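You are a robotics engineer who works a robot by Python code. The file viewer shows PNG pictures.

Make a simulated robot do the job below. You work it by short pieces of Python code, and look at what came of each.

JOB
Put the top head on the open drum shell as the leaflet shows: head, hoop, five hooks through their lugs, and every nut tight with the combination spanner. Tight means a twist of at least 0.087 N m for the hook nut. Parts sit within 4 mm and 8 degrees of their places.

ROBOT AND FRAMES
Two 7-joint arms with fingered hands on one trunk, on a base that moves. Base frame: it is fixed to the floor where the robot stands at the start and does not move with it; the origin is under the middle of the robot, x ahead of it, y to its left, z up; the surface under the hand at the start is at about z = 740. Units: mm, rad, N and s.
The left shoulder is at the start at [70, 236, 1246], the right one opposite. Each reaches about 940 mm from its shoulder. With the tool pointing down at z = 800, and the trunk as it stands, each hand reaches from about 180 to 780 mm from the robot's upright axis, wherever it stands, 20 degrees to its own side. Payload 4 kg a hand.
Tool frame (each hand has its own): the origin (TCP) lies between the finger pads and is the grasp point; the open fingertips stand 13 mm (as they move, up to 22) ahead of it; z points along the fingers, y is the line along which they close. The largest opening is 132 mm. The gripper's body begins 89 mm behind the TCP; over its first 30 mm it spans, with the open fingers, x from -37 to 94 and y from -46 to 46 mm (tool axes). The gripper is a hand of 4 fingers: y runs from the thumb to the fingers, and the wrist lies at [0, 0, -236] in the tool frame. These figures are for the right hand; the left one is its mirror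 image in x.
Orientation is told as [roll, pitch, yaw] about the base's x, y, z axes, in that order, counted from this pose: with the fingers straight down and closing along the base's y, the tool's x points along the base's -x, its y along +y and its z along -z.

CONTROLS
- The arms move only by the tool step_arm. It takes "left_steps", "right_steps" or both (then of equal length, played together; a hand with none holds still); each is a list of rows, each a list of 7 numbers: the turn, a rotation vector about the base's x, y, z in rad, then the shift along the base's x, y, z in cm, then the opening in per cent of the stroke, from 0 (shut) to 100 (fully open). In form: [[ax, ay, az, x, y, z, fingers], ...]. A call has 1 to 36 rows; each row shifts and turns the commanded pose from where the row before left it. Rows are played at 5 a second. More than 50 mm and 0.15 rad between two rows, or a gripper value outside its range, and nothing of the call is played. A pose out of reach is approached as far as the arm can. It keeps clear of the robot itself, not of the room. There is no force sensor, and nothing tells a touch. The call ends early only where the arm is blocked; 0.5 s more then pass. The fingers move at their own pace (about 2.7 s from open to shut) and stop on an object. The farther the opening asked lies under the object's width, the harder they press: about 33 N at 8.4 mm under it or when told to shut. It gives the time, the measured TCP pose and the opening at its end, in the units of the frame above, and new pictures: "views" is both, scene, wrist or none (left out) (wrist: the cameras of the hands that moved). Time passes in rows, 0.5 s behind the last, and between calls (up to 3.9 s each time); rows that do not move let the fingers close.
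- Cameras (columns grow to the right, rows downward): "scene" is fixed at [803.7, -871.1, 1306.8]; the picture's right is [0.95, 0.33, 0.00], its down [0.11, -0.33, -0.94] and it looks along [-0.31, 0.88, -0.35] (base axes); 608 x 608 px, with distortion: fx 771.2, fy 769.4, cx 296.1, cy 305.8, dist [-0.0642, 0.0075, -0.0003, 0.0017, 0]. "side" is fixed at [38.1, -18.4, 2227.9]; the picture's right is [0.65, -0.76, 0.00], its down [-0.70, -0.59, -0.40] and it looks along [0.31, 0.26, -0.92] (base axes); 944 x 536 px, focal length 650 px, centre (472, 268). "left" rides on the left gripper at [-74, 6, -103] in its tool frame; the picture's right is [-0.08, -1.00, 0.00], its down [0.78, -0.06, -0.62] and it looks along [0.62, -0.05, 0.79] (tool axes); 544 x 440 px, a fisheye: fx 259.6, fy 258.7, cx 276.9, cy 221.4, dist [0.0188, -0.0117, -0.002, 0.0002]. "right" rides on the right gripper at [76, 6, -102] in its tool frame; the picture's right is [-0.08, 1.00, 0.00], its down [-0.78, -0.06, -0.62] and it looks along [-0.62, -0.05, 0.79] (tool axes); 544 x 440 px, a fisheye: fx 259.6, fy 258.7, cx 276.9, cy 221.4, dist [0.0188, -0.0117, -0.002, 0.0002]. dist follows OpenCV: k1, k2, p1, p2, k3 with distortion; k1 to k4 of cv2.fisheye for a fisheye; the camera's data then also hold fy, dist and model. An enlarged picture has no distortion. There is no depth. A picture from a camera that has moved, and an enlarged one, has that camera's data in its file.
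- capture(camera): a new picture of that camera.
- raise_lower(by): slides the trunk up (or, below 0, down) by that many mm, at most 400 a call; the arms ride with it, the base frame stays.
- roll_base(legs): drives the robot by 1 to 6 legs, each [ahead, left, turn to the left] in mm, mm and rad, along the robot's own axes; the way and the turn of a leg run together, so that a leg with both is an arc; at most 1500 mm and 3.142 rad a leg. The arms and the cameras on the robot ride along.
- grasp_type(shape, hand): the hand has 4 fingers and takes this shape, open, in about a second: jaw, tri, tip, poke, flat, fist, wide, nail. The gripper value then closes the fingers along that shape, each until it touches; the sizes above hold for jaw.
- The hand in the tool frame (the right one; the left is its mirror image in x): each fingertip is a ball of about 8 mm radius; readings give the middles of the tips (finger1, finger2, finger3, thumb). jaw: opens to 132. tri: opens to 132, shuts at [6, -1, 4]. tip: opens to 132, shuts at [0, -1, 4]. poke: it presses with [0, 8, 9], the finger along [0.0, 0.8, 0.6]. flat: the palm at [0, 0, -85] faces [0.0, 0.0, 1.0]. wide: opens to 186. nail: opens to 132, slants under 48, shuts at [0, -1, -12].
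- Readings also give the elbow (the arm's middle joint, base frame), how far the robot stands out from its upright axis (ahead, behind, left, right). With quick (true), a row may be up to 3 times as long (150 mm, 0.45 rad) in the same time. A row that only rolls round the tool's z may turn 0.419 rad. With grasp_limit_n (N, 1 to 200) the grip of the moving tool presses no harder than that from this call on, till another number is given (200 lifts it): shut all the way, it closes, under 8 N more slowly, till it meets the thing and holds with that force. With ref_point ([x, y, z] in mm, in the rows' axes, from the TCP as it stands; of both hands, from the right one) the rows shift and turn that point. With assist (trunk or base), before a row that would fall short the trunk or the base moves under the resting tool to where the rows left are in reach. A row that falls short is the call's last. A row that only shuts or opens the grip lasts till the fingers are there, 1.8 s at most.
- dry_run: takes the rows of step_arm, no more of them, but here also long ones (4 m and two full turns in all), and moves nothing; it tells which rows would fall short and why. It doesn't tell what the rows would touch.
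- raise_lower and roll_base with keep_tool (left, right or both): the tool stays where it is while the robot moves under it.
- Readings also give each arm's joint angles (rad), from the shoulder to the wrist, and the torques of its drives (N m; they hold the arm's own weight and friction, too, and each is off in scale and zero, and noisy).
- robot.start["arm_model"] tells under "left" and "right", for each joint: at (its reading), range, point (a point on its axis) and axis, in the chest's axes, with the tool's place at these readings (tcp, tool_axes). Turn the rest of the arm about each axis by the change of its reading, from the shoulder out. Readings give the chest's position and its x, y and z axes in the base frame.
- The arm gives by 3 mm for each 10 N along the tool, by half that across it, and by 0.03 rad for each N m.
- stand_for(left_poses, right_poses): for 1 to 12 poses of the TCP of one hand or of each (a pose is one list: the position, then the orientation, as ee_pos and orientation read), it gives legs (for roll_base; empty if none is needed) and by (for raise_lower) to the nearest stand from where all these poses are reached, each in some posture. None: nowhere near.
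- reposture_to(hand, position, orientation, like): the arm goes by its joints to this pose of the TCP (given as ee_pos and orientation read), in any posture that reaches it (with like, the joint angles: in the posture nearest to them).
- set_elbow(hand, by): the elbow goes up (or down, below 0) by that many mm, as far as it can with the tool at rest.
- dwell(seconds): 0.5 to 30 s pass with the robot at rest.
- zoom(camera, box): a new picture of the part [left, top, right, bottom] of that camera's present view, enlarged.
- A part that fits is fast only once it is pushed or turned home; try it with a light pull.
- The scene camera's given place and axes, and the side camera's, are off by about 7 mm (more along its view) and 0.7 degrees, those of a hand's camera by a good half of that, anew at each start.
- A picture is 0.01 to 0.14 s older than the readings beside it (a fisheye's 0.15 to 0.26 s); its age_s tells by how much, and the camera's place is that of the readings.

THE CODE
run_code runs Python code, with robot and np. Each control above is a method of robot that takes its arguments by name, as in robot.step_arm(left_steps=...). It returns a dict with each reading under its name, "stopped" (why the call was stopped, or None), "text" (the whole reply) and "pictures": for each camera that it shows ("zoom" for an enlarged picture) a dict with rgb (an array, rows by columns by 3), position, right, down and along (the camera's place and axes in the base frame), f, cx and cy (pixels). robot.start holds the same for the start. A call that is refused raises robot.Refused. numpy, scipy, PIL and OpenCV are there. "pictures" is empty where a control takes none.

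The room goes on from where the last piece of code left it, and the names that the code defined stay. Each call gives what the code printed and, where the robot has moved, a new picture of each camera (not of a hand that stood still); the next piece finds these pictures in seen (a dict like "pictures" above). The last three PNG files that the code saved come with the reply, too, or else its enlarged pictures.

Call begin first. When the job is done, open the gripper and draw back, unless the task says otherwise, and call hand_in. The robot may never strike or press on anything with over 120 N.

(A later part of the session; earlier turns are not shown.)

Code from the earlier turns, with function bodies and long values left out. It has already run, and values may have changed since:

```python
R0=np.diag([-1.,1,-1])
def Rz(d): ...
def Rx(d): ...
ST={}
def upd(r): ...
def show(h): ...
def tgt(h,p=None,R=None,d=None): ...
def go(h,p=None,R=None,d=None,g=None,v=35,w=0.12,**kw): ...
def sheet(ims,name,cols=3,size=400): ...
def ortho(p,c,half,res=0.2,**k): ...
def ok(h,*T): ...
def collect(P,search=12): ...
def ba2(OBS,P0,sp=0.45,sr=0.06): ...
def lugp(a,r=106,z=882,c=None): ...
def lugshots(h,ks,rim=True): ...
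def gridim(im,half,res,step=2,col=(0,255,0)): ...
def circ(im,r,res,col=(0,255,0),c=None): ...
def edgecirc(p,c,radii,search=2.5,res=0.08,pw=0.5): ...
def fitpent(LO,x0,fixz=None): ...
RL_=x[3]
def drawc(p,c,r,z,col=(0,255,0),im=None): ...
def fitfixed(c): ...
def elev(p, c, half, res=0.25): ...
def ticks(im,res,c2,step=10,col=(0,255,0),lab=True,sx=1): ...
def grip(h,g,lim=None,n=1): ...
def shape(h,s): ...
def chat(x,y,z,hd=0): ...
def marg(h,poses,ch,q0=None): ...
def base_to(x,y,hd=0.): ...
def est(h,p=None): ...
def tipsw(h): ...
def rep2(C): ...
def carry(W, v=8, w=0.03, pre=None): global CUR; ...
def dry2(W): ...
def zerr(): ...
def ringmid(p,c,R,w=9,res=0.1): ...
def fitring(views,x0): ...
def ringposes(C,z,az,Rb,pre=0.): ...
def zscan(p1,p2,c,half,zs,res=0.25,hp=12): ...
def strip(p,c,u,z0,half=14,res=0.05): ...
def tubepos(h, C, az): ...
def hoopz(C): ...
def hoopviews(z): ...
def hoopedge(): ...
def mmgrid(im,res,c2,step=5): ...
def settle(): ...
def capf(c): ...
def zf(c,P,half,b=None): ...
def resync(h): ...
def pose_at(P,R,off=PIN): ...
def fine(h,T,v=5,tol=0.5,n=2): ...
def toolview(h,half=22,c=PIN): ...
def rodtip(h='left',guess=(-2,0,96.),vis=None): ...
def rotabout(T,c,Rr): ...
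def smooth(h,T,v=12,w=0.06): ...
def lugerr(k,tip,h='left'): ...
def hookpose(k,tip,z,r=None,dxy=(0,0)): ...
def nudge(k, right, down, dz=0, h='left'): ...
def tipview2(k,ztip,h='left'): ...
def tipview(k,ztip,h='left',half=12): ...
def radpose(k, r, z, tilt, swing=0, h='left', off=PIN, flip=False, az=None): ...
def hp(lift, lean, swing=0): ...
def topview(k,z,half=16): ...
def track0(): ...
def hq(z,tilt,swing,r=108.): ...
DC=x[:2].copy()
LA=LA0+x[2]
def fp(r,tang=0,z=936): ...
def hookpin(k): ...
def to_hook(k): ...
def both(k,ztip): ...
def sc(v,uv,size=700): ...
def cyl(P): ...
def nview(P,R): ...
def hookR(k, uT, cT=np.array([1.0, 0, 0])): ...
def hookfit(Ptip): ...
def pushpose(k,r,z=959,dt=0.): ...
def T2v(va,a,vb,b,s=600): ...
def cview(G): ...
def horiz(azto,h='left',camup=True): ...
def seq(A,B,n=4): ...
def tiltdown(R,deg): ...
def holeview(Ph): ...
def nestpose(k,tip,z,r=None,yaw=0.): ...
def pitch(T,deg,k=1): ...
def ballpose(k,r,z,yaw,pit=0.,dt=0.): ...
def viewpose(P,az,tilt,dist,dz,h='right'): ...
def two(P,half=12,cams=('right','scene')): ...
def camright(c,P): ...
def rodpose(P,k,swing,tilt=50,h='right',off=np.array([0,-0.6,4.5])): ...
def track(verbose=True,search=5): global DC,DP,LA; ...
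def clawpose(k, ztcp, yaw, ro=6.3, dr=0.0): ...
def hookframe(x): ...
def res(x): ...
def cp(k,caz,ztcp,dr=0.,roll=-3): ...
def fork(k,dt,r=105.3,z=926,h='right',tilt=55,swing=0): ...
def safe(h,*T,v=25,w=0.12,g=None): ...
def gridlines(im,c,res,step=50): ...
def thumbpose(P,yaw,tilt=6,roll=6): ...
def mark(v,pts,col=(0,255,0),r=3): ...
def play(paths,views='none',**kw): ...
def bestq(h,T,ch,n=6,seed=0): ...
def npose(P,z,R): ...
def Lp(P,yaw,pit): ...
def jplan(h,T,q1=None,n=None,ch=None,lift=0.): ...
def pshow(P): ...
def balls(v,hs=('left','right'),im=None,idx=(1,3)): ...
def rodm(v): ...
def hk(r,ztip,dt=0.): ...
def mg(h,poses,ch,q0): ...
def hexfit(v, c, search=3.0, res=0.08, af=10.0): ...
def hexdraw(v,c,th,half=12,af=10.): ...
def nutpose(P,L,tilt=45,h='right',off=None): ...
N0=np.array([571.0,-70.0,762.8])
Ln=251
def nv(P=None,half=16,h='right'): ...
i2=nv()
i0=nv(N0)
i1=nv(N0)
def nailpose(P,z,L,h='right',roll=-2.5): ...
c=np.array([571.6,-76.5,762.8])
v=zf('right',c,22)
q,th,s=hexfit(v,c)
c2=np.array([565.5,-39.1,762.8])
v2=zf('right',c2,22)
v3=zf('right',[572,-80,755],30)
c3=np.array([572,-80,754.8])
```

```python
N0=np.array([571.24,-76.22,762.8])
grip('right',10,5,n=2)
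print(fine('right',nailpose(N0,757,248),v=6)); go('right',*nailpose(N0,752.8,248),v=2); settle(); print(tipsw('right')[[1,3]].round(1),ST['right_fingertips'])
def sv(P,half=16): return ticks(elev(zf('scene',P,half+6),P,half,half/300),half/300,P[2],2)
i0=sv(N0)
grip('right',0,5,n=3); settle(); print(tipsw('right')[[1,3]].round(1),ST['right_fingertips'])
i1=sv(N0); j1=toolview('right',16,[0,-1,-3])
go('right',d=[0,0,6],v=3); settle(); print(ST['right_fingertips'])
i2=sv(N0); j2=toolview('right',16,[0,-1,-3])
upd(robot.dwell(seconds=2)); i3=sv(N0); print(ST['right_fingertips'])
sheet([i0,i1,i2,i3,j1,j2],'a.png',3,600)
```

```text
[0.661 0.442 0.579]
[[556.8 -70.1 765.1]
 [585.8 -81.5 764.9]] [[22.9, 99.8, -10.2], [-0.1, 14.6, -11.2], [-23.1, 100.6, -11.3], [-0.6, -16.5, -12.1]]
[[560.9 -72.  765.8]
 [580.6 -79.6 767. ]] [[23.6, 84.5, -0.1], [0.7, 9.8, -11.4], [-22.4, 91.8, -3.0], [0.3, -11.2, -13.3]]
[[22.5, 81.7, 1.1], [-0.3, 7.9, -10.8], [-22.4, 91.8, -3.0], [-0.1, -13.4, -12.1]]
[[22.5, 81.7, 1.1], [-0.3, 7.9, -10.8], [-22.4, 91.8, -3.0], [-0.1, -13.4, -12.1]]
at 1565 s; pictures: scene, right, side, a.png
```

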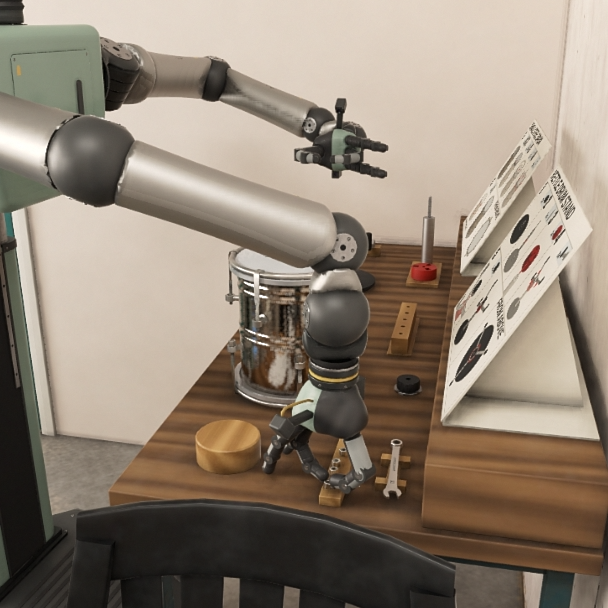

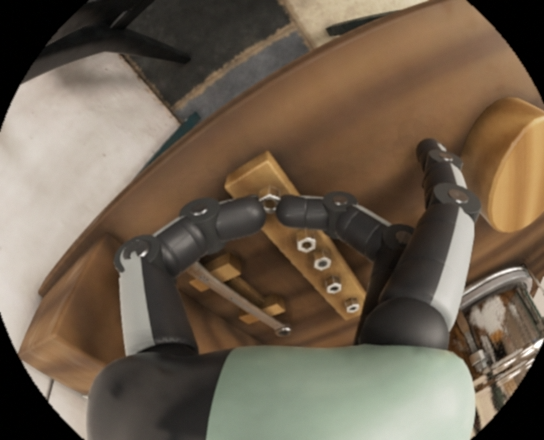

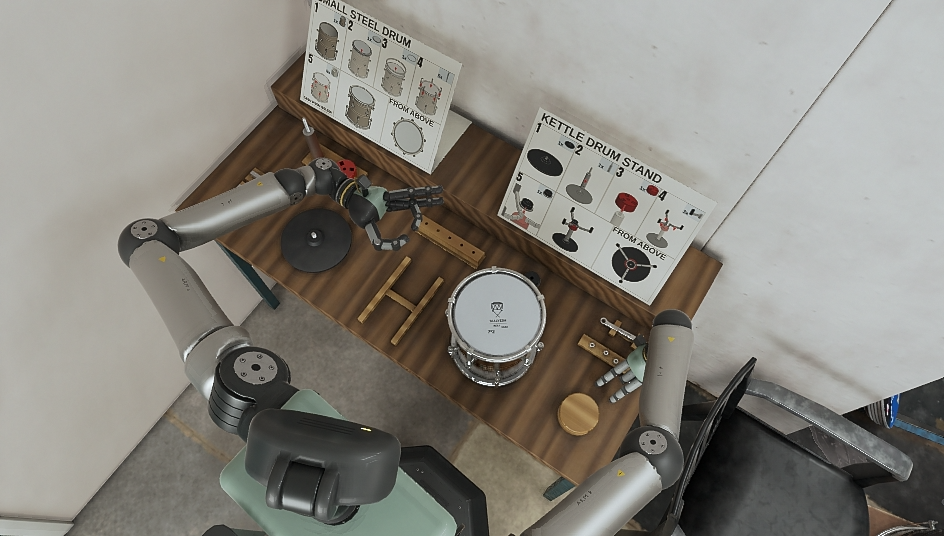

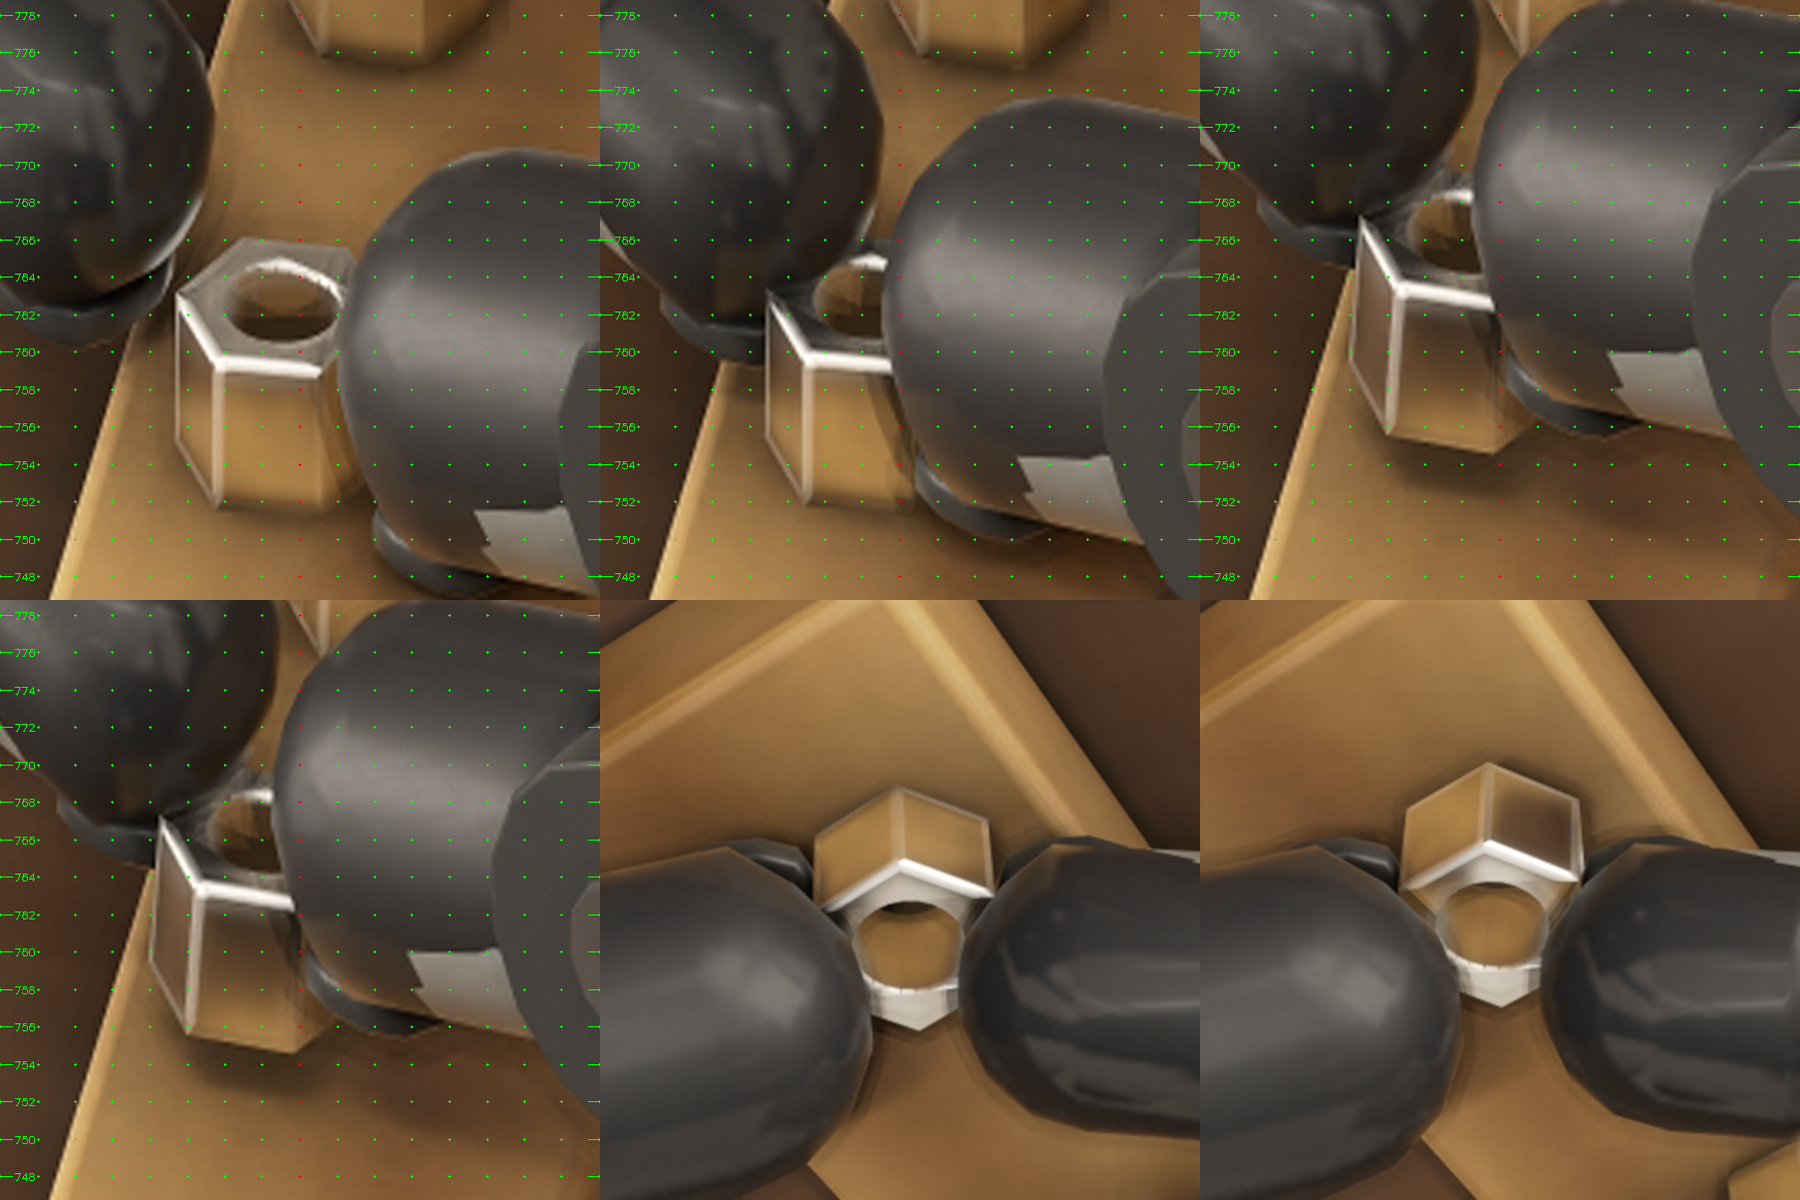

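```python
N4=np.array([559.0,46.6,762.8])
safe('right',tgt('right',d=[0,0,22]),nailpose(N4+[-4,-16,0],785,256),v=12)
v=zf('right',N4,22); 
safe('right',nailpose(N4+[6,24,0],785,256),v=12)
v=zf('right',N4,22); q,th,s=hexfit(v,N4); print(q,th,s); N4=q
safe('right',nailpose(N4,772,256),v=8); print(fine('right',nailpose(N4,766.3,256),v=3)); print(ST['right_fingertips'])
sheet([hexdraw(v,q,th),sv(N4+[0,0,3]),toolview('right',16,[0,-1,3])],'a.png',3,600)
```

```text
[558.96  46.4  762.8 ] 44.0 4.914744121274822
[-0.224 -0.079 -0.196]
[[22.5, 81.7, 1.1], [0.9, 9.4, -10.0], [-22.4, 91.8, -3.0], [-1.0, -11.9, -12.6]]
at 1573 s; pictures: scene, right, side, a.png
```

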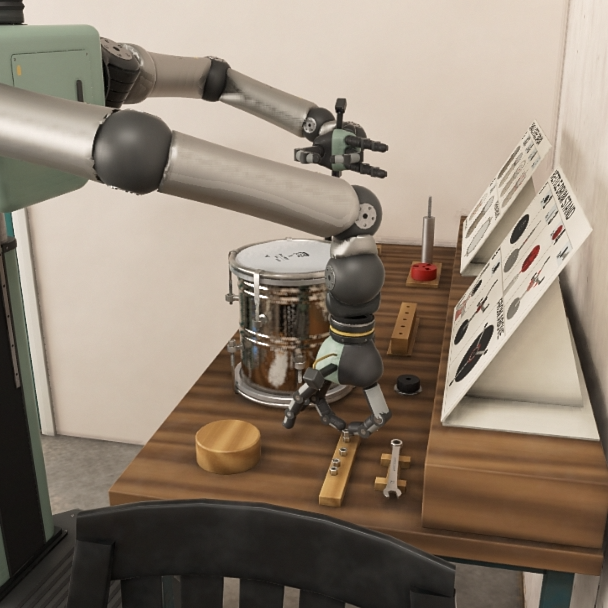

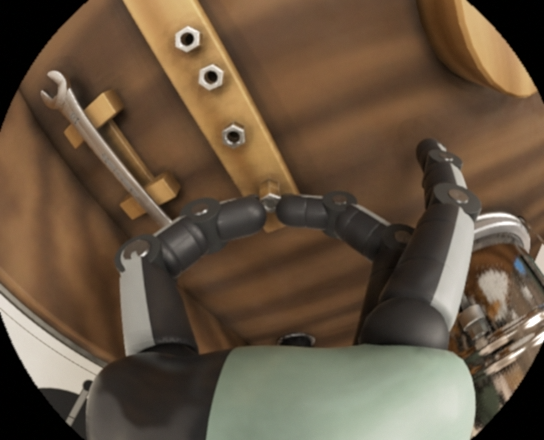

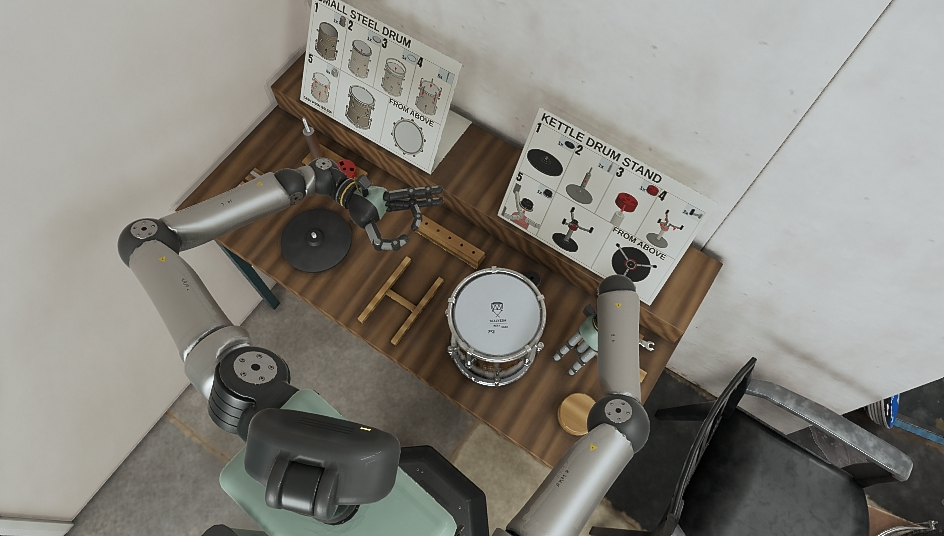

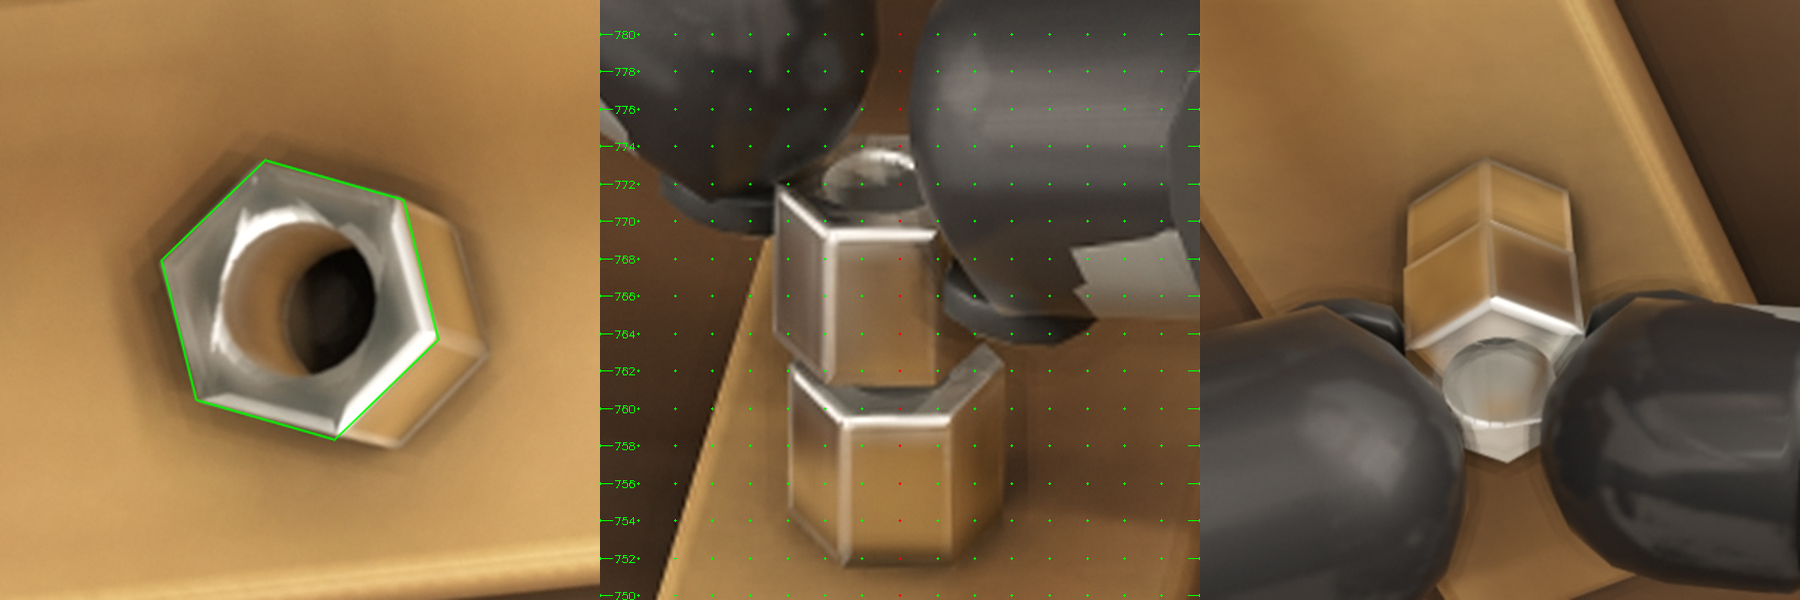

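```python
az=lambda a: Rz(a)@np.array([1.,0,0])
go('right',d=az(76)*2.2+[0,0,-1.6],v=2); settle()
i1=sv(N4+[0,0,3]); j1=toolview('right',16,[0,-1,3]); print(est('right')[0])
sheet([i1,j1],'a.png',2,600)
```

```text
[558.446  48.192 764.754]
at 1574 s; pictures: scene, side, a.png
```

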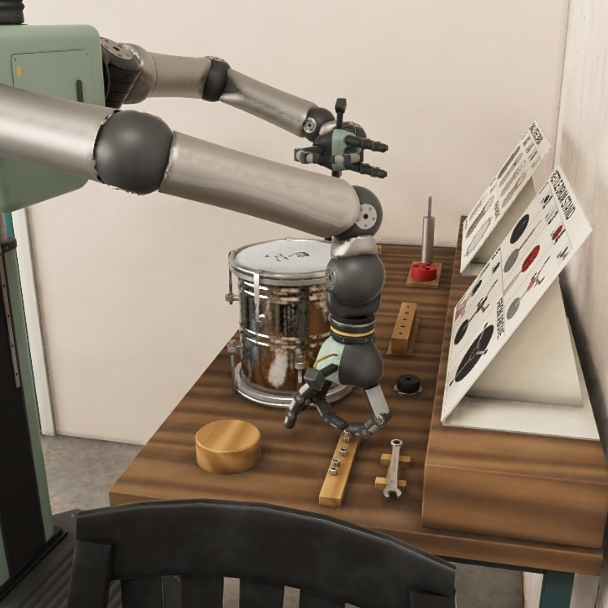

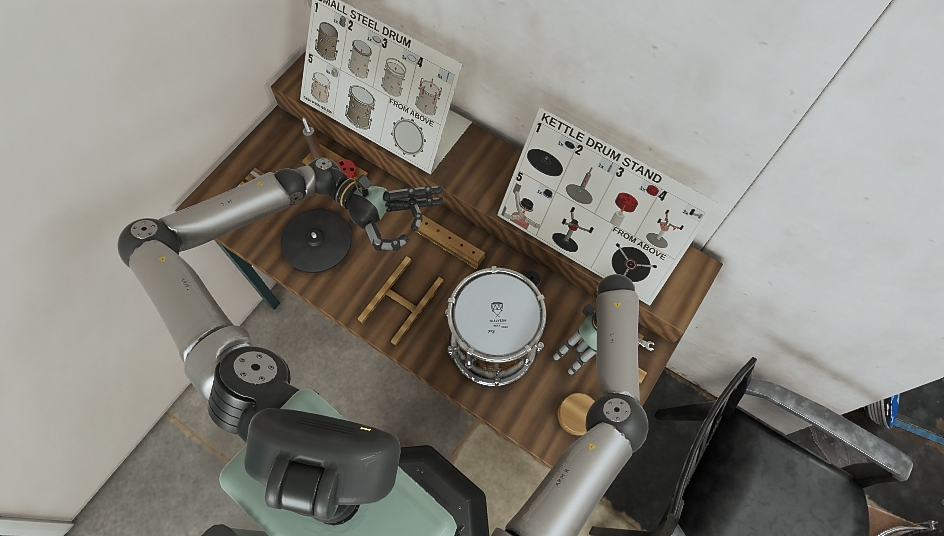

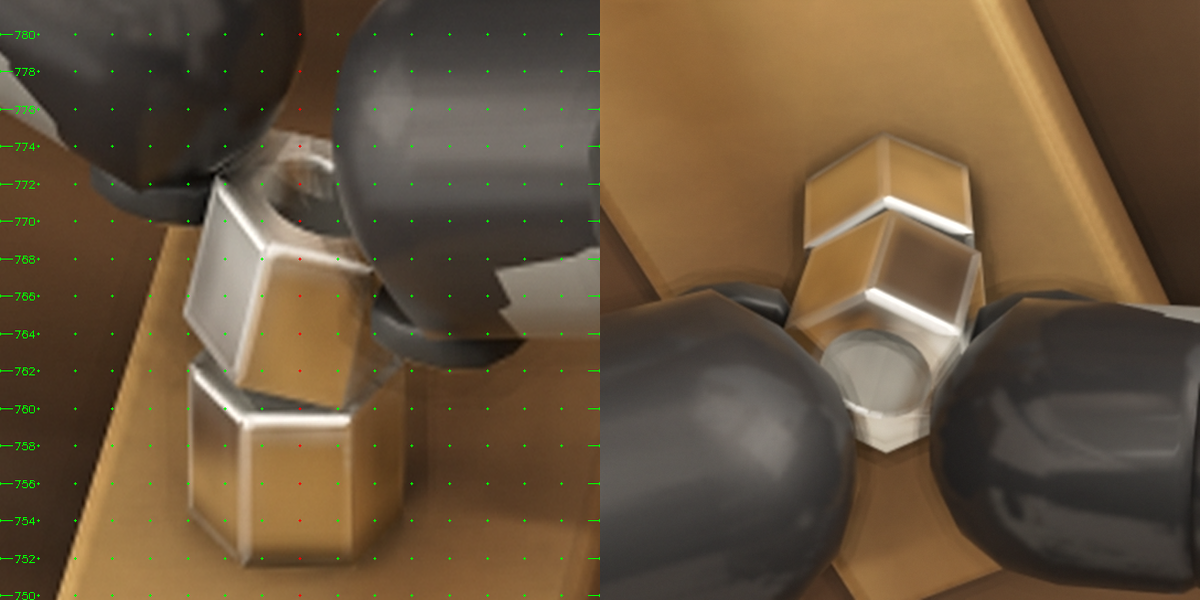

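```python
go('right',d=[0,0,-0.5],v=2)
grip('right',10,n=2); settle(); i1=sv(N4+[0,0,3]); j1=toolview('right',16,[0,-1,3])
go('right',d=[0,0,14],v=5); i2=sv(N4+[0,0,3])
sheet([i1,j1,i2],'a.png',3,600)
```

```text
at 1578 s; pictures: scene, right, side, a.png
```

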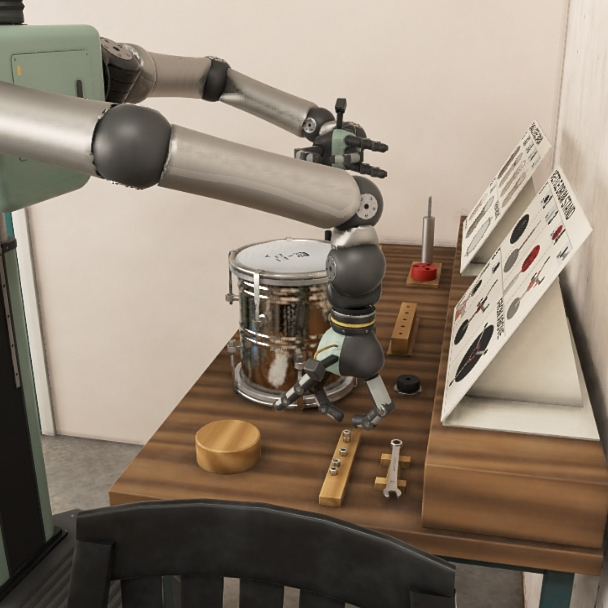

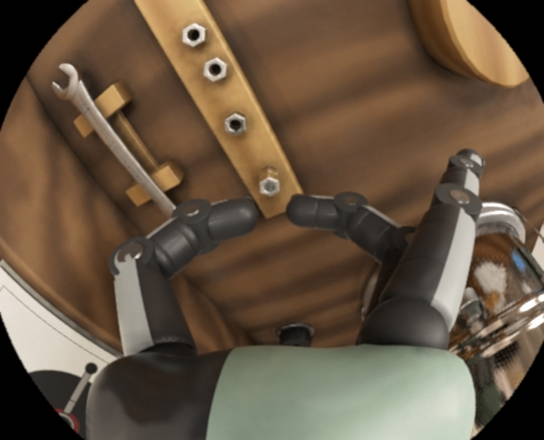

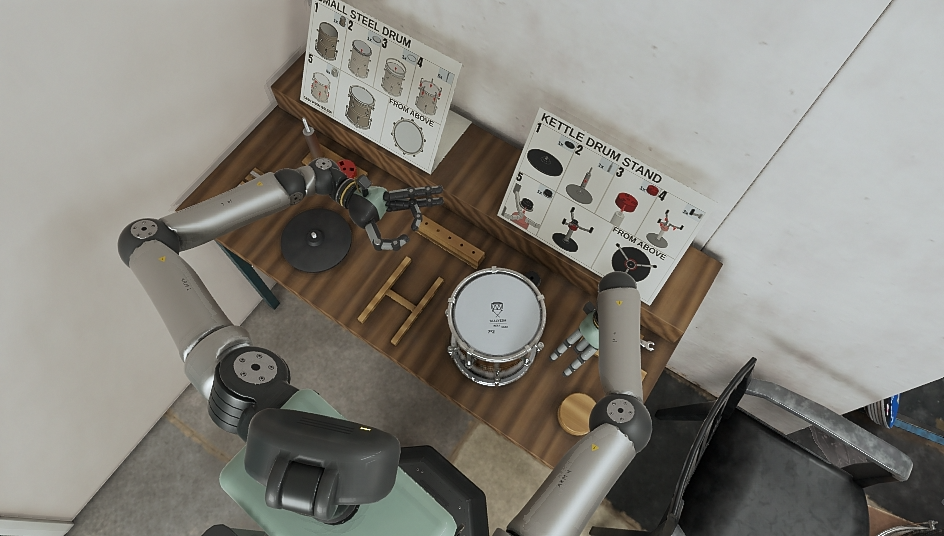

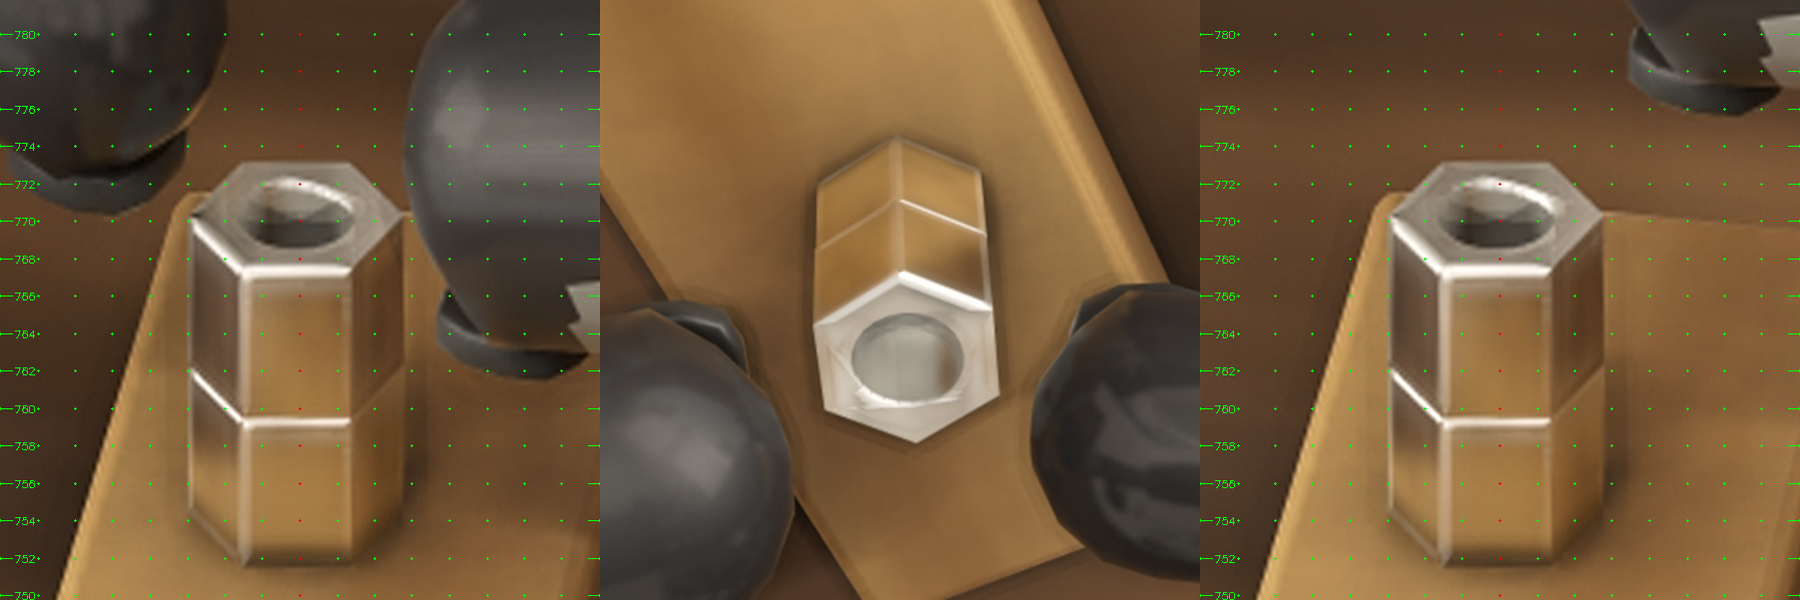

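```python
safe('right',tgt('right',d=[0,0,35]),v=15); shape('right','tip'); grip('right',12,3,n=3)
Ns=N4+[0,0,3.4]; Ln=258
safe('right',nutpose(Ns+[0,0,40],Ln),nutpose(Ns+[0,0,15],Ln),v=15,w=0.1)
print(fine('right',nutpose(Ns,Ln),v=4)); print(tipsw('right')[[1,3]].round(1),ST['right_fingertips'])
vd=zf('side',Ns,26); c=Ns+[0,0,2]
sheet([nv(Ns),sv(Ns),ortho(vd,c,22,0.07)],'a.png',3,600)
```

```text
[-0.425 -1.423  0.399]
[[542.3  48.6 766.1]
 [575.1  40.2 767.4]] [[22.7, 100.1, -10.0], [0.3, 15.7, 4.7], [-23.1, 99.5, -10.0], [0.3, -18.1, 2.7]]
at 1590 s; pictures: scene, right, side, a.png
```

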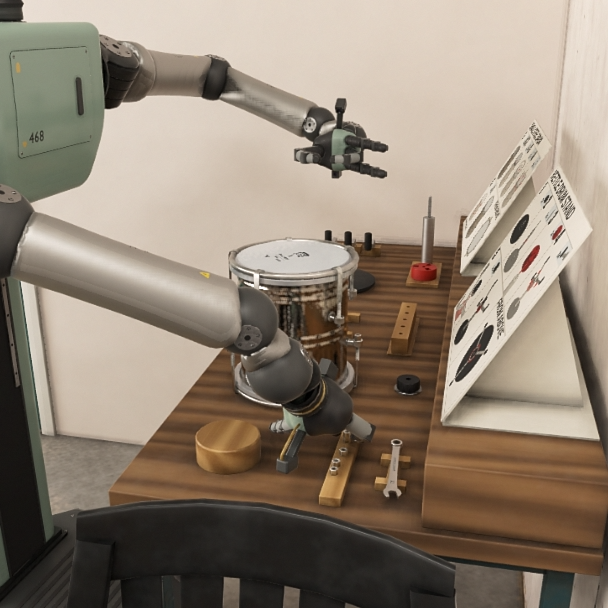

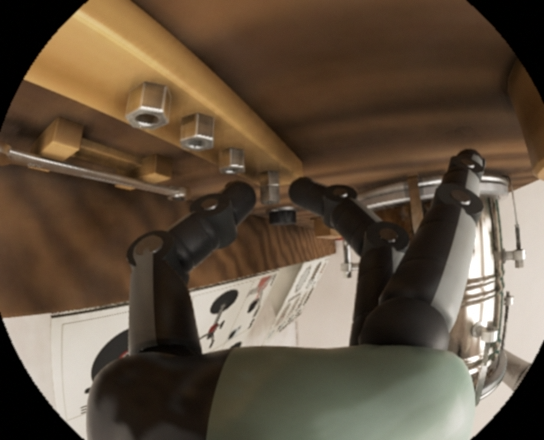

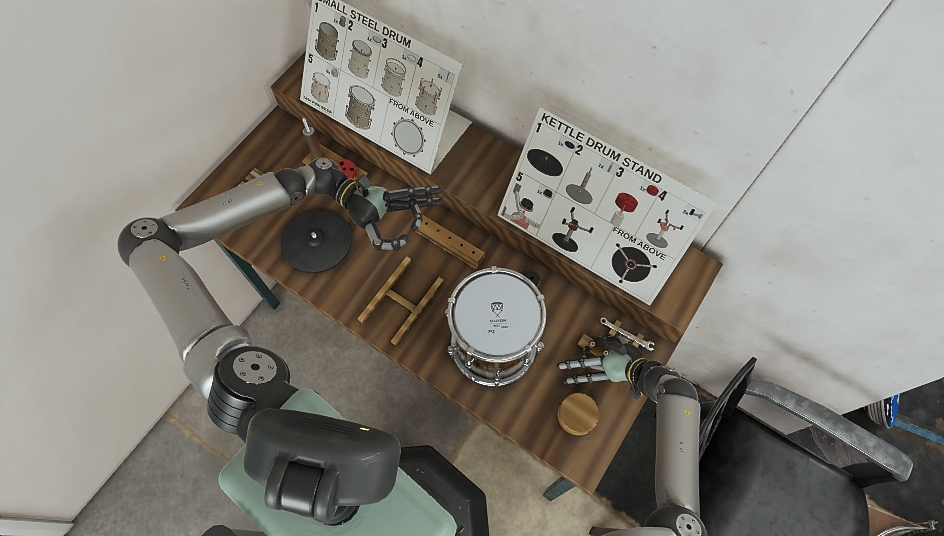

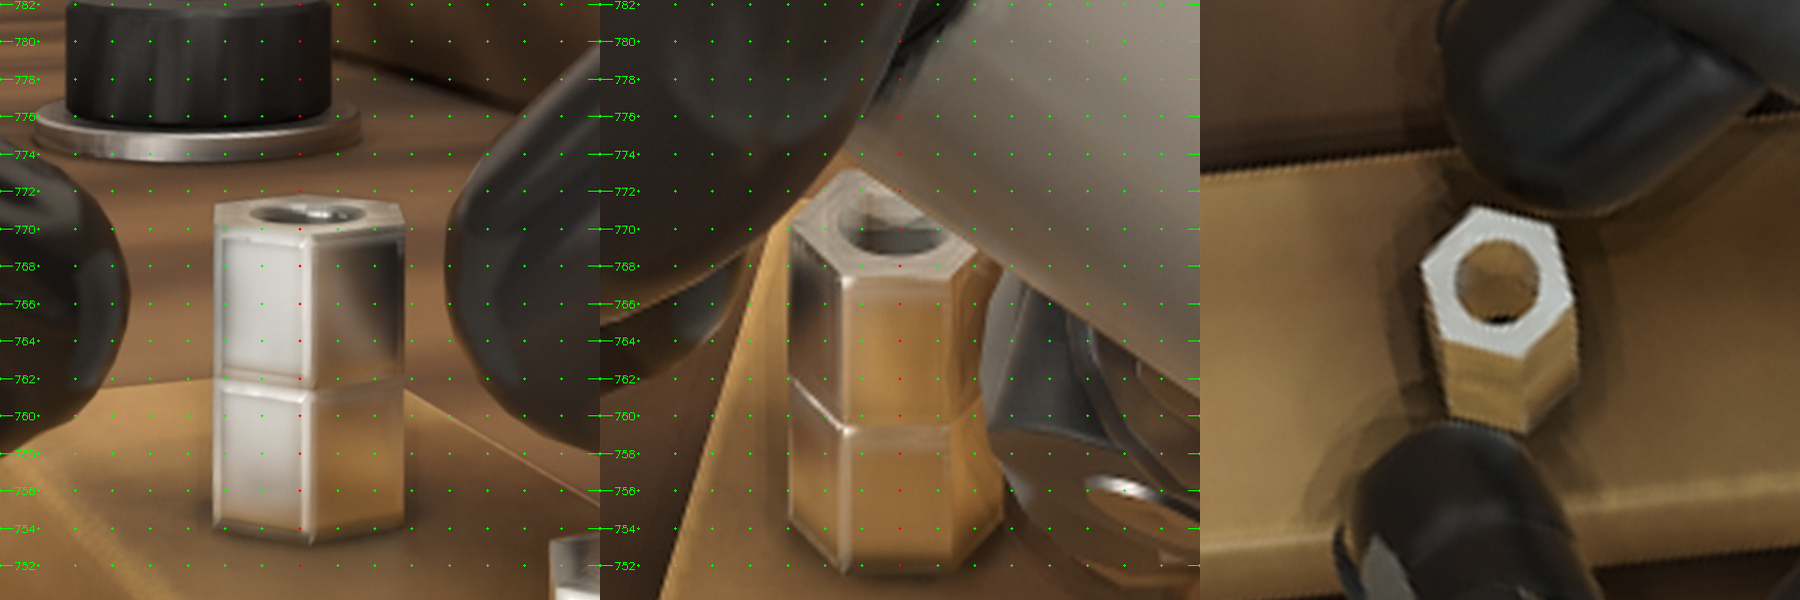

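```python
go('right',d=az(78)*1.3+az(-12)*0.7+[0,0,-0.4],v=2); settle()
i0=nv(Ns); d0=ortho(zf('side',Ns,26),c,22,0.07)
grip('right',4,3,n=3); settle(); print(tipsw('right')[[1,3]].round(1),ST['right_fingertips'])
i1=nv(Ns); d1=ortho(zf('side',Ns,26),c,22,0.07)
go('right',d=[0,0,3],v=1.5); settle(); print(ST['right_fingertips'])
i2=nv(Ns); upd(robot.dwell(seconds=3)); i3=nv(Ns)
sheet([i0,i1,i2,d0,d1,i3],'a.png',3,600)
```

```text
[[548.1  49.6 764.6]
 [571.8  42.  765.5]] [[23.1, 90.1, -2.6], [-0.2, 10.8, 5.5], [-22.6, 90.6, -2.7], [0.9, -13.9, 3.1]]
[[23.1, 90.1, -2.6], [-0.2, 10.8, 5.5], [-22.6, 90.6, -2.7], [0.9, -13.9, 3.1]]
at 1598 s; pictures: scene, right, side, a.png
```

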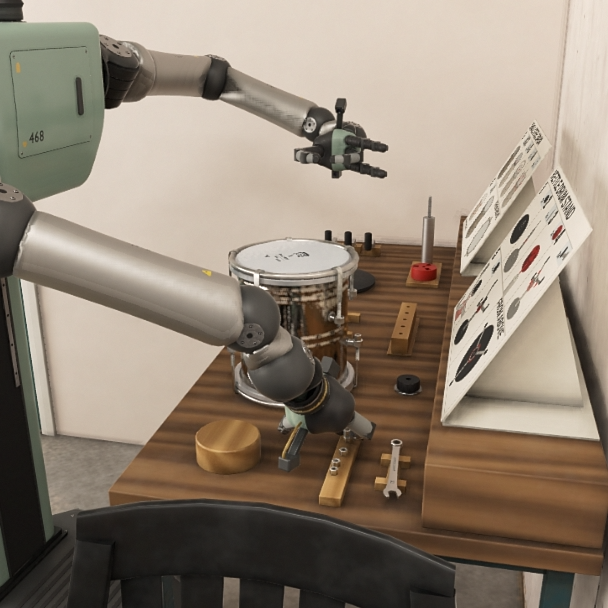

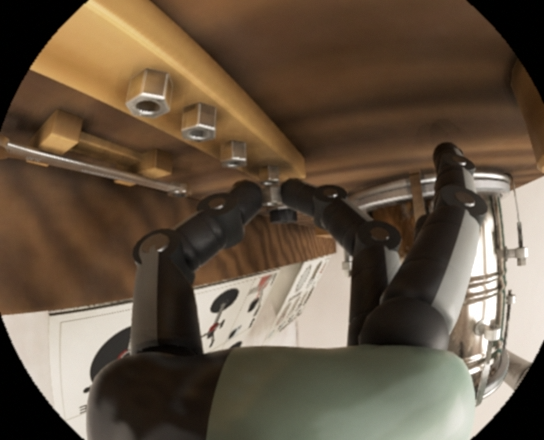

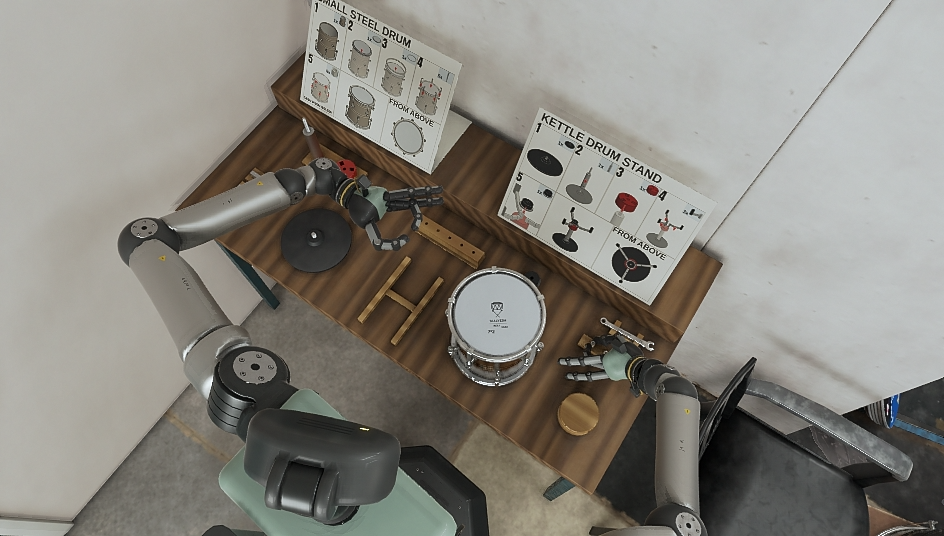

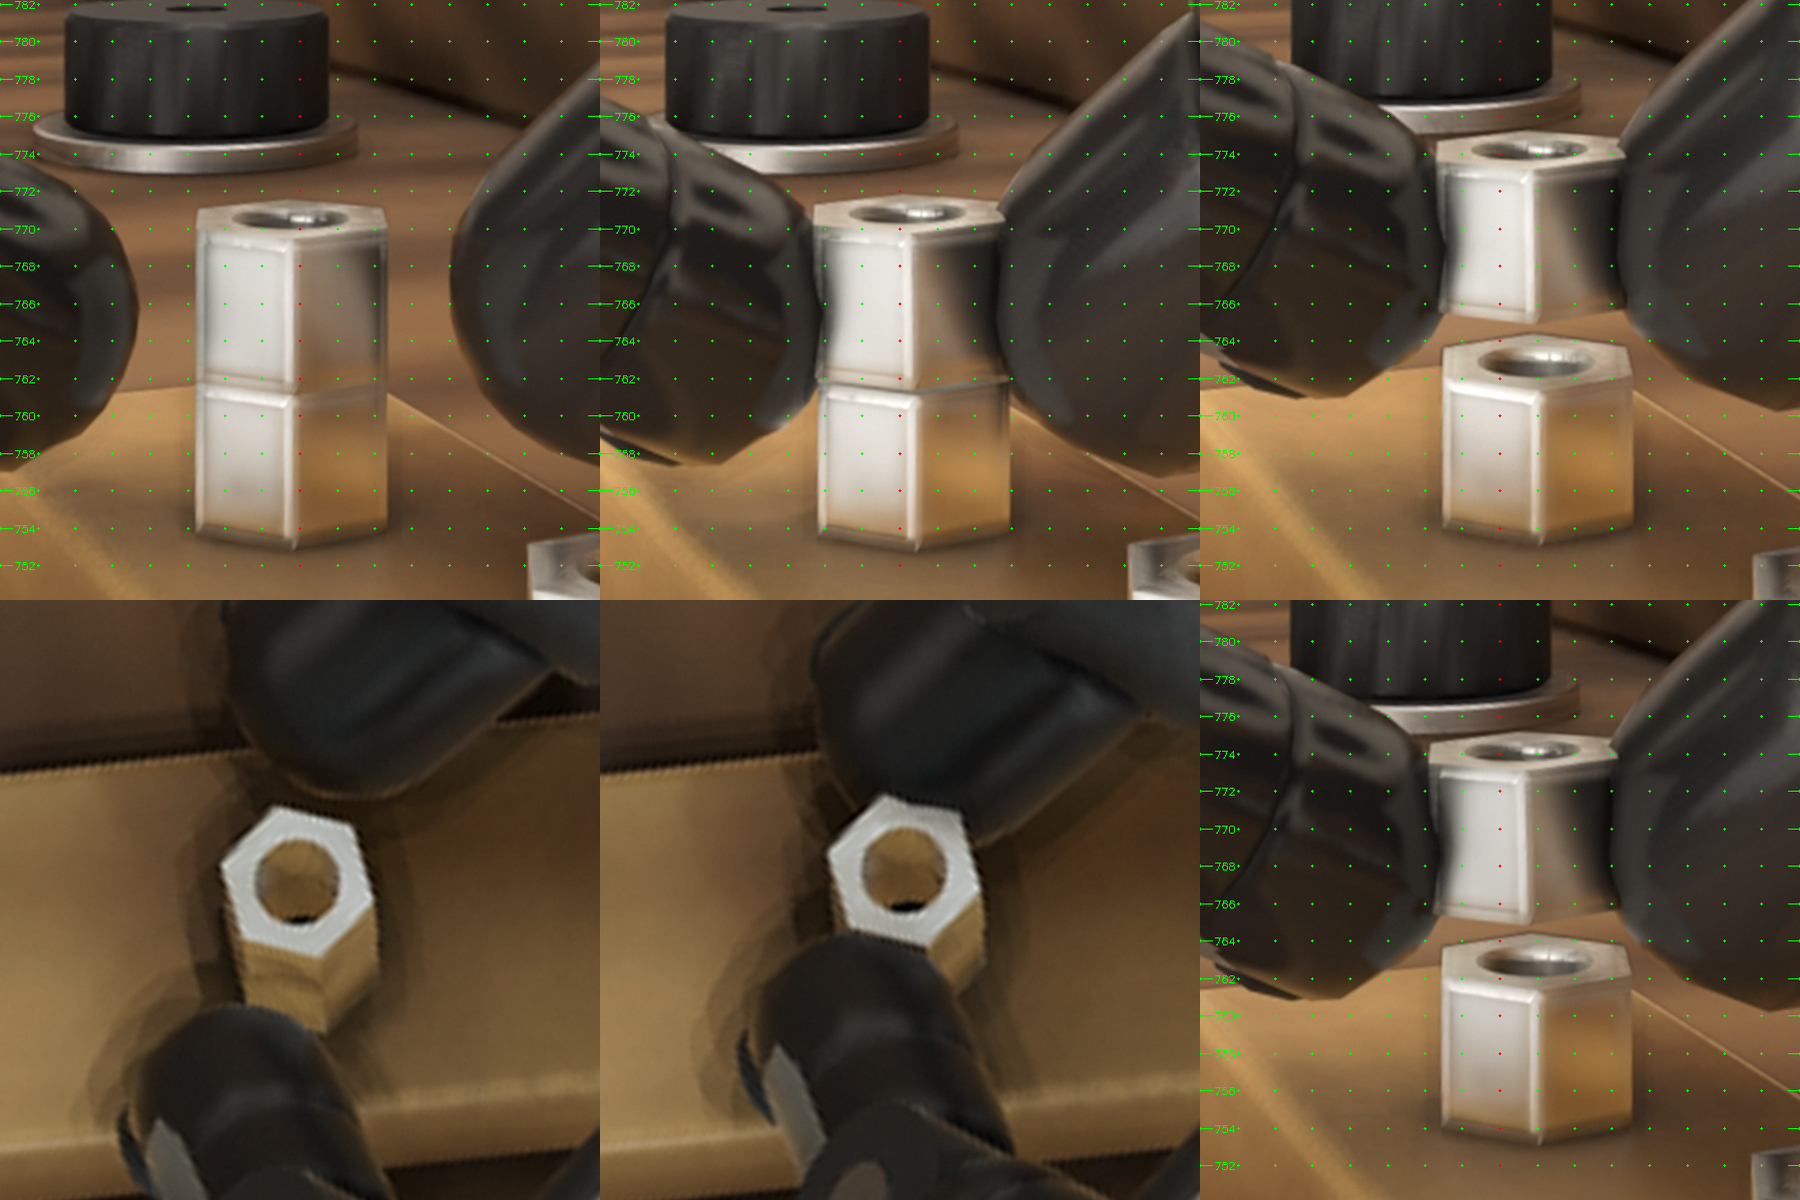

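```python
def handpts(kind='tip',w=10.,sq=False,h='right'):
    # spheres (x,y,z,r) in the tool frame
    S=[]
    def cap_(a,b,ra,rb,n=5):
        for s in np.linspace(0,1,n): S.append([*(np.array(a)*(1-s)+np.array(b)*s),ra*(1-s)+rb*s])
    d=(w-11)/2
    if kind=='tip':
        cap_((0,-15.5-d,3),(0,-25.5-d,-14),9.3,11); cap_((0,-25.5-d,-14),(0,-45-0.7*d,-40),11,12.5); cap_((0,-45-0.7*d,-40),(0,-30,-92),12.5,12)
        cap_((0,12.4+d,5.4),(0,28.5+d,-8.5),8,10); cap_((0,28.5+d,-8.5),(0,42+0.7*d,-39.5),10,11); cap_((0,42+0.7*d,-39.5),(0,27,-92),11,11)
        S.append([0,-22-d,10,4]); S.append([0,13+d,12,4])
        for x in (-23,23):
            if sq: cap_((x,30,-92),(x,60,-49),11,11); cap_((x,60,-49),(x,78,-21),11,10); cap_((x,78,-21),(x,89,-2),10,8.5)
            else: cap_((x,30,-92),(x,65,-53),11,11); cap_((x,65,-53),(x,87,-28),11,10); cap_((x,87,-28),(x,102,-11.7),10,8.5)
    for x in (-17,17):
        for y in (-27,0,27): cap_((x,y,-107),(x*0.8,y*0.5,-135),21,24,3)
    cap_((0,0,-150),(0,0,-236),33,45)
    for y in (-4,4): cap_((-50,y,-113),(-50,y,-128),12,12,2)
    cap_((78,6,-103),(88,6,-116),17,17,2)
    S=np.array(S)
    if h=='left': S[:,0]*=-1
    return S
def drumdist(P,skip=None):
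    # distance of points to the drum's parts; skip: upper lug whose own parts are left out
    d=P[:,:2]-DC; r=np.hypot(*d.T); z=P[:,2]; out={}
    def cylz(rr,R_,z0,z1): return np.hypot(np.maximum(rr-R_,0),np.maximum(np.maximum(z0-z,z-z1),0))+np.minimum(0,np.maximum(rr-R_,np.maximum(z0-z,z-z1)))
    out['shell']=cylz(r,88,740,950); out['bead']=np.minimum(cylz(r,90.5,838,866),cylz(r,90.5,915,945)); out['hoop']=cylz(r,103,947.5,965); out['foot']=cylz(r,104,740,762)
    for k in range(5):
        for nm,a,R_,z0,z1 in [('lug',LA[k],8,879.8,890),('hook',LA[k],4.6,872,967),('low',LA[k]+36,8,817,835),('lowrod',LA[k]+36,4.6,745,820)]:
            if k==skip and nm=='hook': z0=900
            if k==skip and nm=='lug': continue
            c=lugp(a,RL_,0); out[nm+str(k)]=cylz(np.hypot(P[:,0]-c[0],P[:,1]-c[1]),R_,z0,z1)
        out['boss%d'%k]=np.linalg.norm(P-lugp(LA[k],84,885),axis=1)-10.5
    return out
def clear(T,S,skip=None,n=2):
    P=T[0]+S[:,:3]@T[1].T; o=drumdist(P,skip); L=sorted((float((v-S[:,3]).min()),k,int((v-S[:,3]).argmin())) for k,v in o.items())
    return [(round(a,1),k,i) for a,k,i in L[:n]]
for tilt in (45,50):
    for s in (-25,-20,-15,0,30,35,40,45):
        T=nutpose(lugp(LA[1],RL_,868),LA[1]+s,tilt)
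        print(tilt,s,clear(T,handpts('tip',8,True),1),clear(T,handpts('tip',16,False),1))
```

```text
45 -25 [(-0.6, 'shell', 46), (2.4, 'bead', 31)] [(1.1, 'bead', 31), (3.6, 'shell', 31)]
45 -20 [(3.3, 'bead', 31), (5.8, 'shell', 31)] [(2.4, 'bead', 31), (4.9, 'shell', 31)]
45 -15 [(4.2, 'bead', 31), (6.7, 'shell', 31)] [(3.7, 'bead', 31), (6.2, 'shell', 31)]
45 0 [(7.4, 'bead', 31), (9.9, 'shell', 31)] [(8.0, 'bead', 31), (10.5, 'shell', 31)]
45 30 [(0.0, 'bead', 30), (2.5, 'shell', 30)] [(-1.3, 'bead', 30), (1.2, 'shell', 30)]
45 35 [(-1.4, 'bead', 30), (1.1, 'shell', 30)] [(-3.1, 'bead', 30), (-0.6, 'shell', 30)]
45 40 [(-2.7, 'bead', 30), (-0.2, 'shell', 30)] [(-4.8, 'bead', 30), (-2.3, 'shell', 30)]
45 45 [(-3.9, 'bead', 30), (-1.4, 'shell', 30)] [(-6.1, 'bead', 30), (-3.8, 'shell', 30)]
50 -25 [(1.1, 'shell', 46), (1.9, 'bead', 31)] [(0.7, 'bead', 31), (3.2, 'shell', 31)]
50 -20 [(2.8, 'bead', 31), (5.3, 'shell', 31)] [(1.9, 'bead', 31), (4.4, 'shell', 31)]
50 -15 [(3.8, 'bead', 31), (6.3, 'shell', 31)] [(3.2, 'bead', 31), (5.7, 'shell', 31)]
50 0 [(7.0, 'bead', 31), (9.5, 'shell', 31)] [(7.6, 'bead', 31), (10.1, 'shell', 31)]
50 30 [(-0.3, 'bead', 30), (2.2, 'shell', 30)] [(-1.6, 'bead', 30), (0.9, 'shell', 30)]
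50 35 [(-1.7, 'bead', 30), (0.8, 'shell', 30)] [(-3.4, 'bead', 30), (-0.9, 'shell', 30)]
50 40 [(-3.0, 'bead', 30), (-0.5, 'shell', 30)] [(-5.1, 'bead', 30), (-2.6, 'shell', 30)]
50 45 [(-4.2, 'bead', 30), (-1.7, 'shell', 30)] [(-5.7, 'bead', 30), (-4.1, 'shell', 30)]
at 1598 s; pictures: none, as the robot has not moved
```

```python
k=1; Rt=lugp(LA[1],RL_,872.5)
smooth('right',tgt('right',d=[0,0,40]),v=12)
assert ok('right',nutpose([480,60,850],250),nutpose(lugp(LA[1],140,861),LA[1]-18),nutpose(lugp(LA[1],RL_,861),LA[1]-18))
smooth('right',nutpose([480,60,850],250),v=25); smooth('right',nutpose(lugp(LA[1],140,861),LA[1]-18),v=25)
smooth('right',nutpose(lugp(LA[1],RL_+1,862),LA[1]-18),v=10); settle(); print(ST['right_fingertips']); show('right')
Pv=Rt-[0,0,3]
sheet([nv(Pv),sv(Pv)],'a.png',2,800)
```

```text
[[23.1, 90.1, -2.6], [-0.2, 10.8, 5.5], [-22.6, 90.6, -2.7], [0.9, -13.9, 3.1]]
right pos [393.1 120.2 865.3] ori [  0.057 -44.805  60.619] w 9.7 err [ 0.691 -1.125  0.33 ] [-0.15   0.131  0.228] q [ 1.127  0.946 -1.545  2.168 -0.583 -0.37  -0.206]
at 1606 s; pictures: scene, right, side, a.png
```

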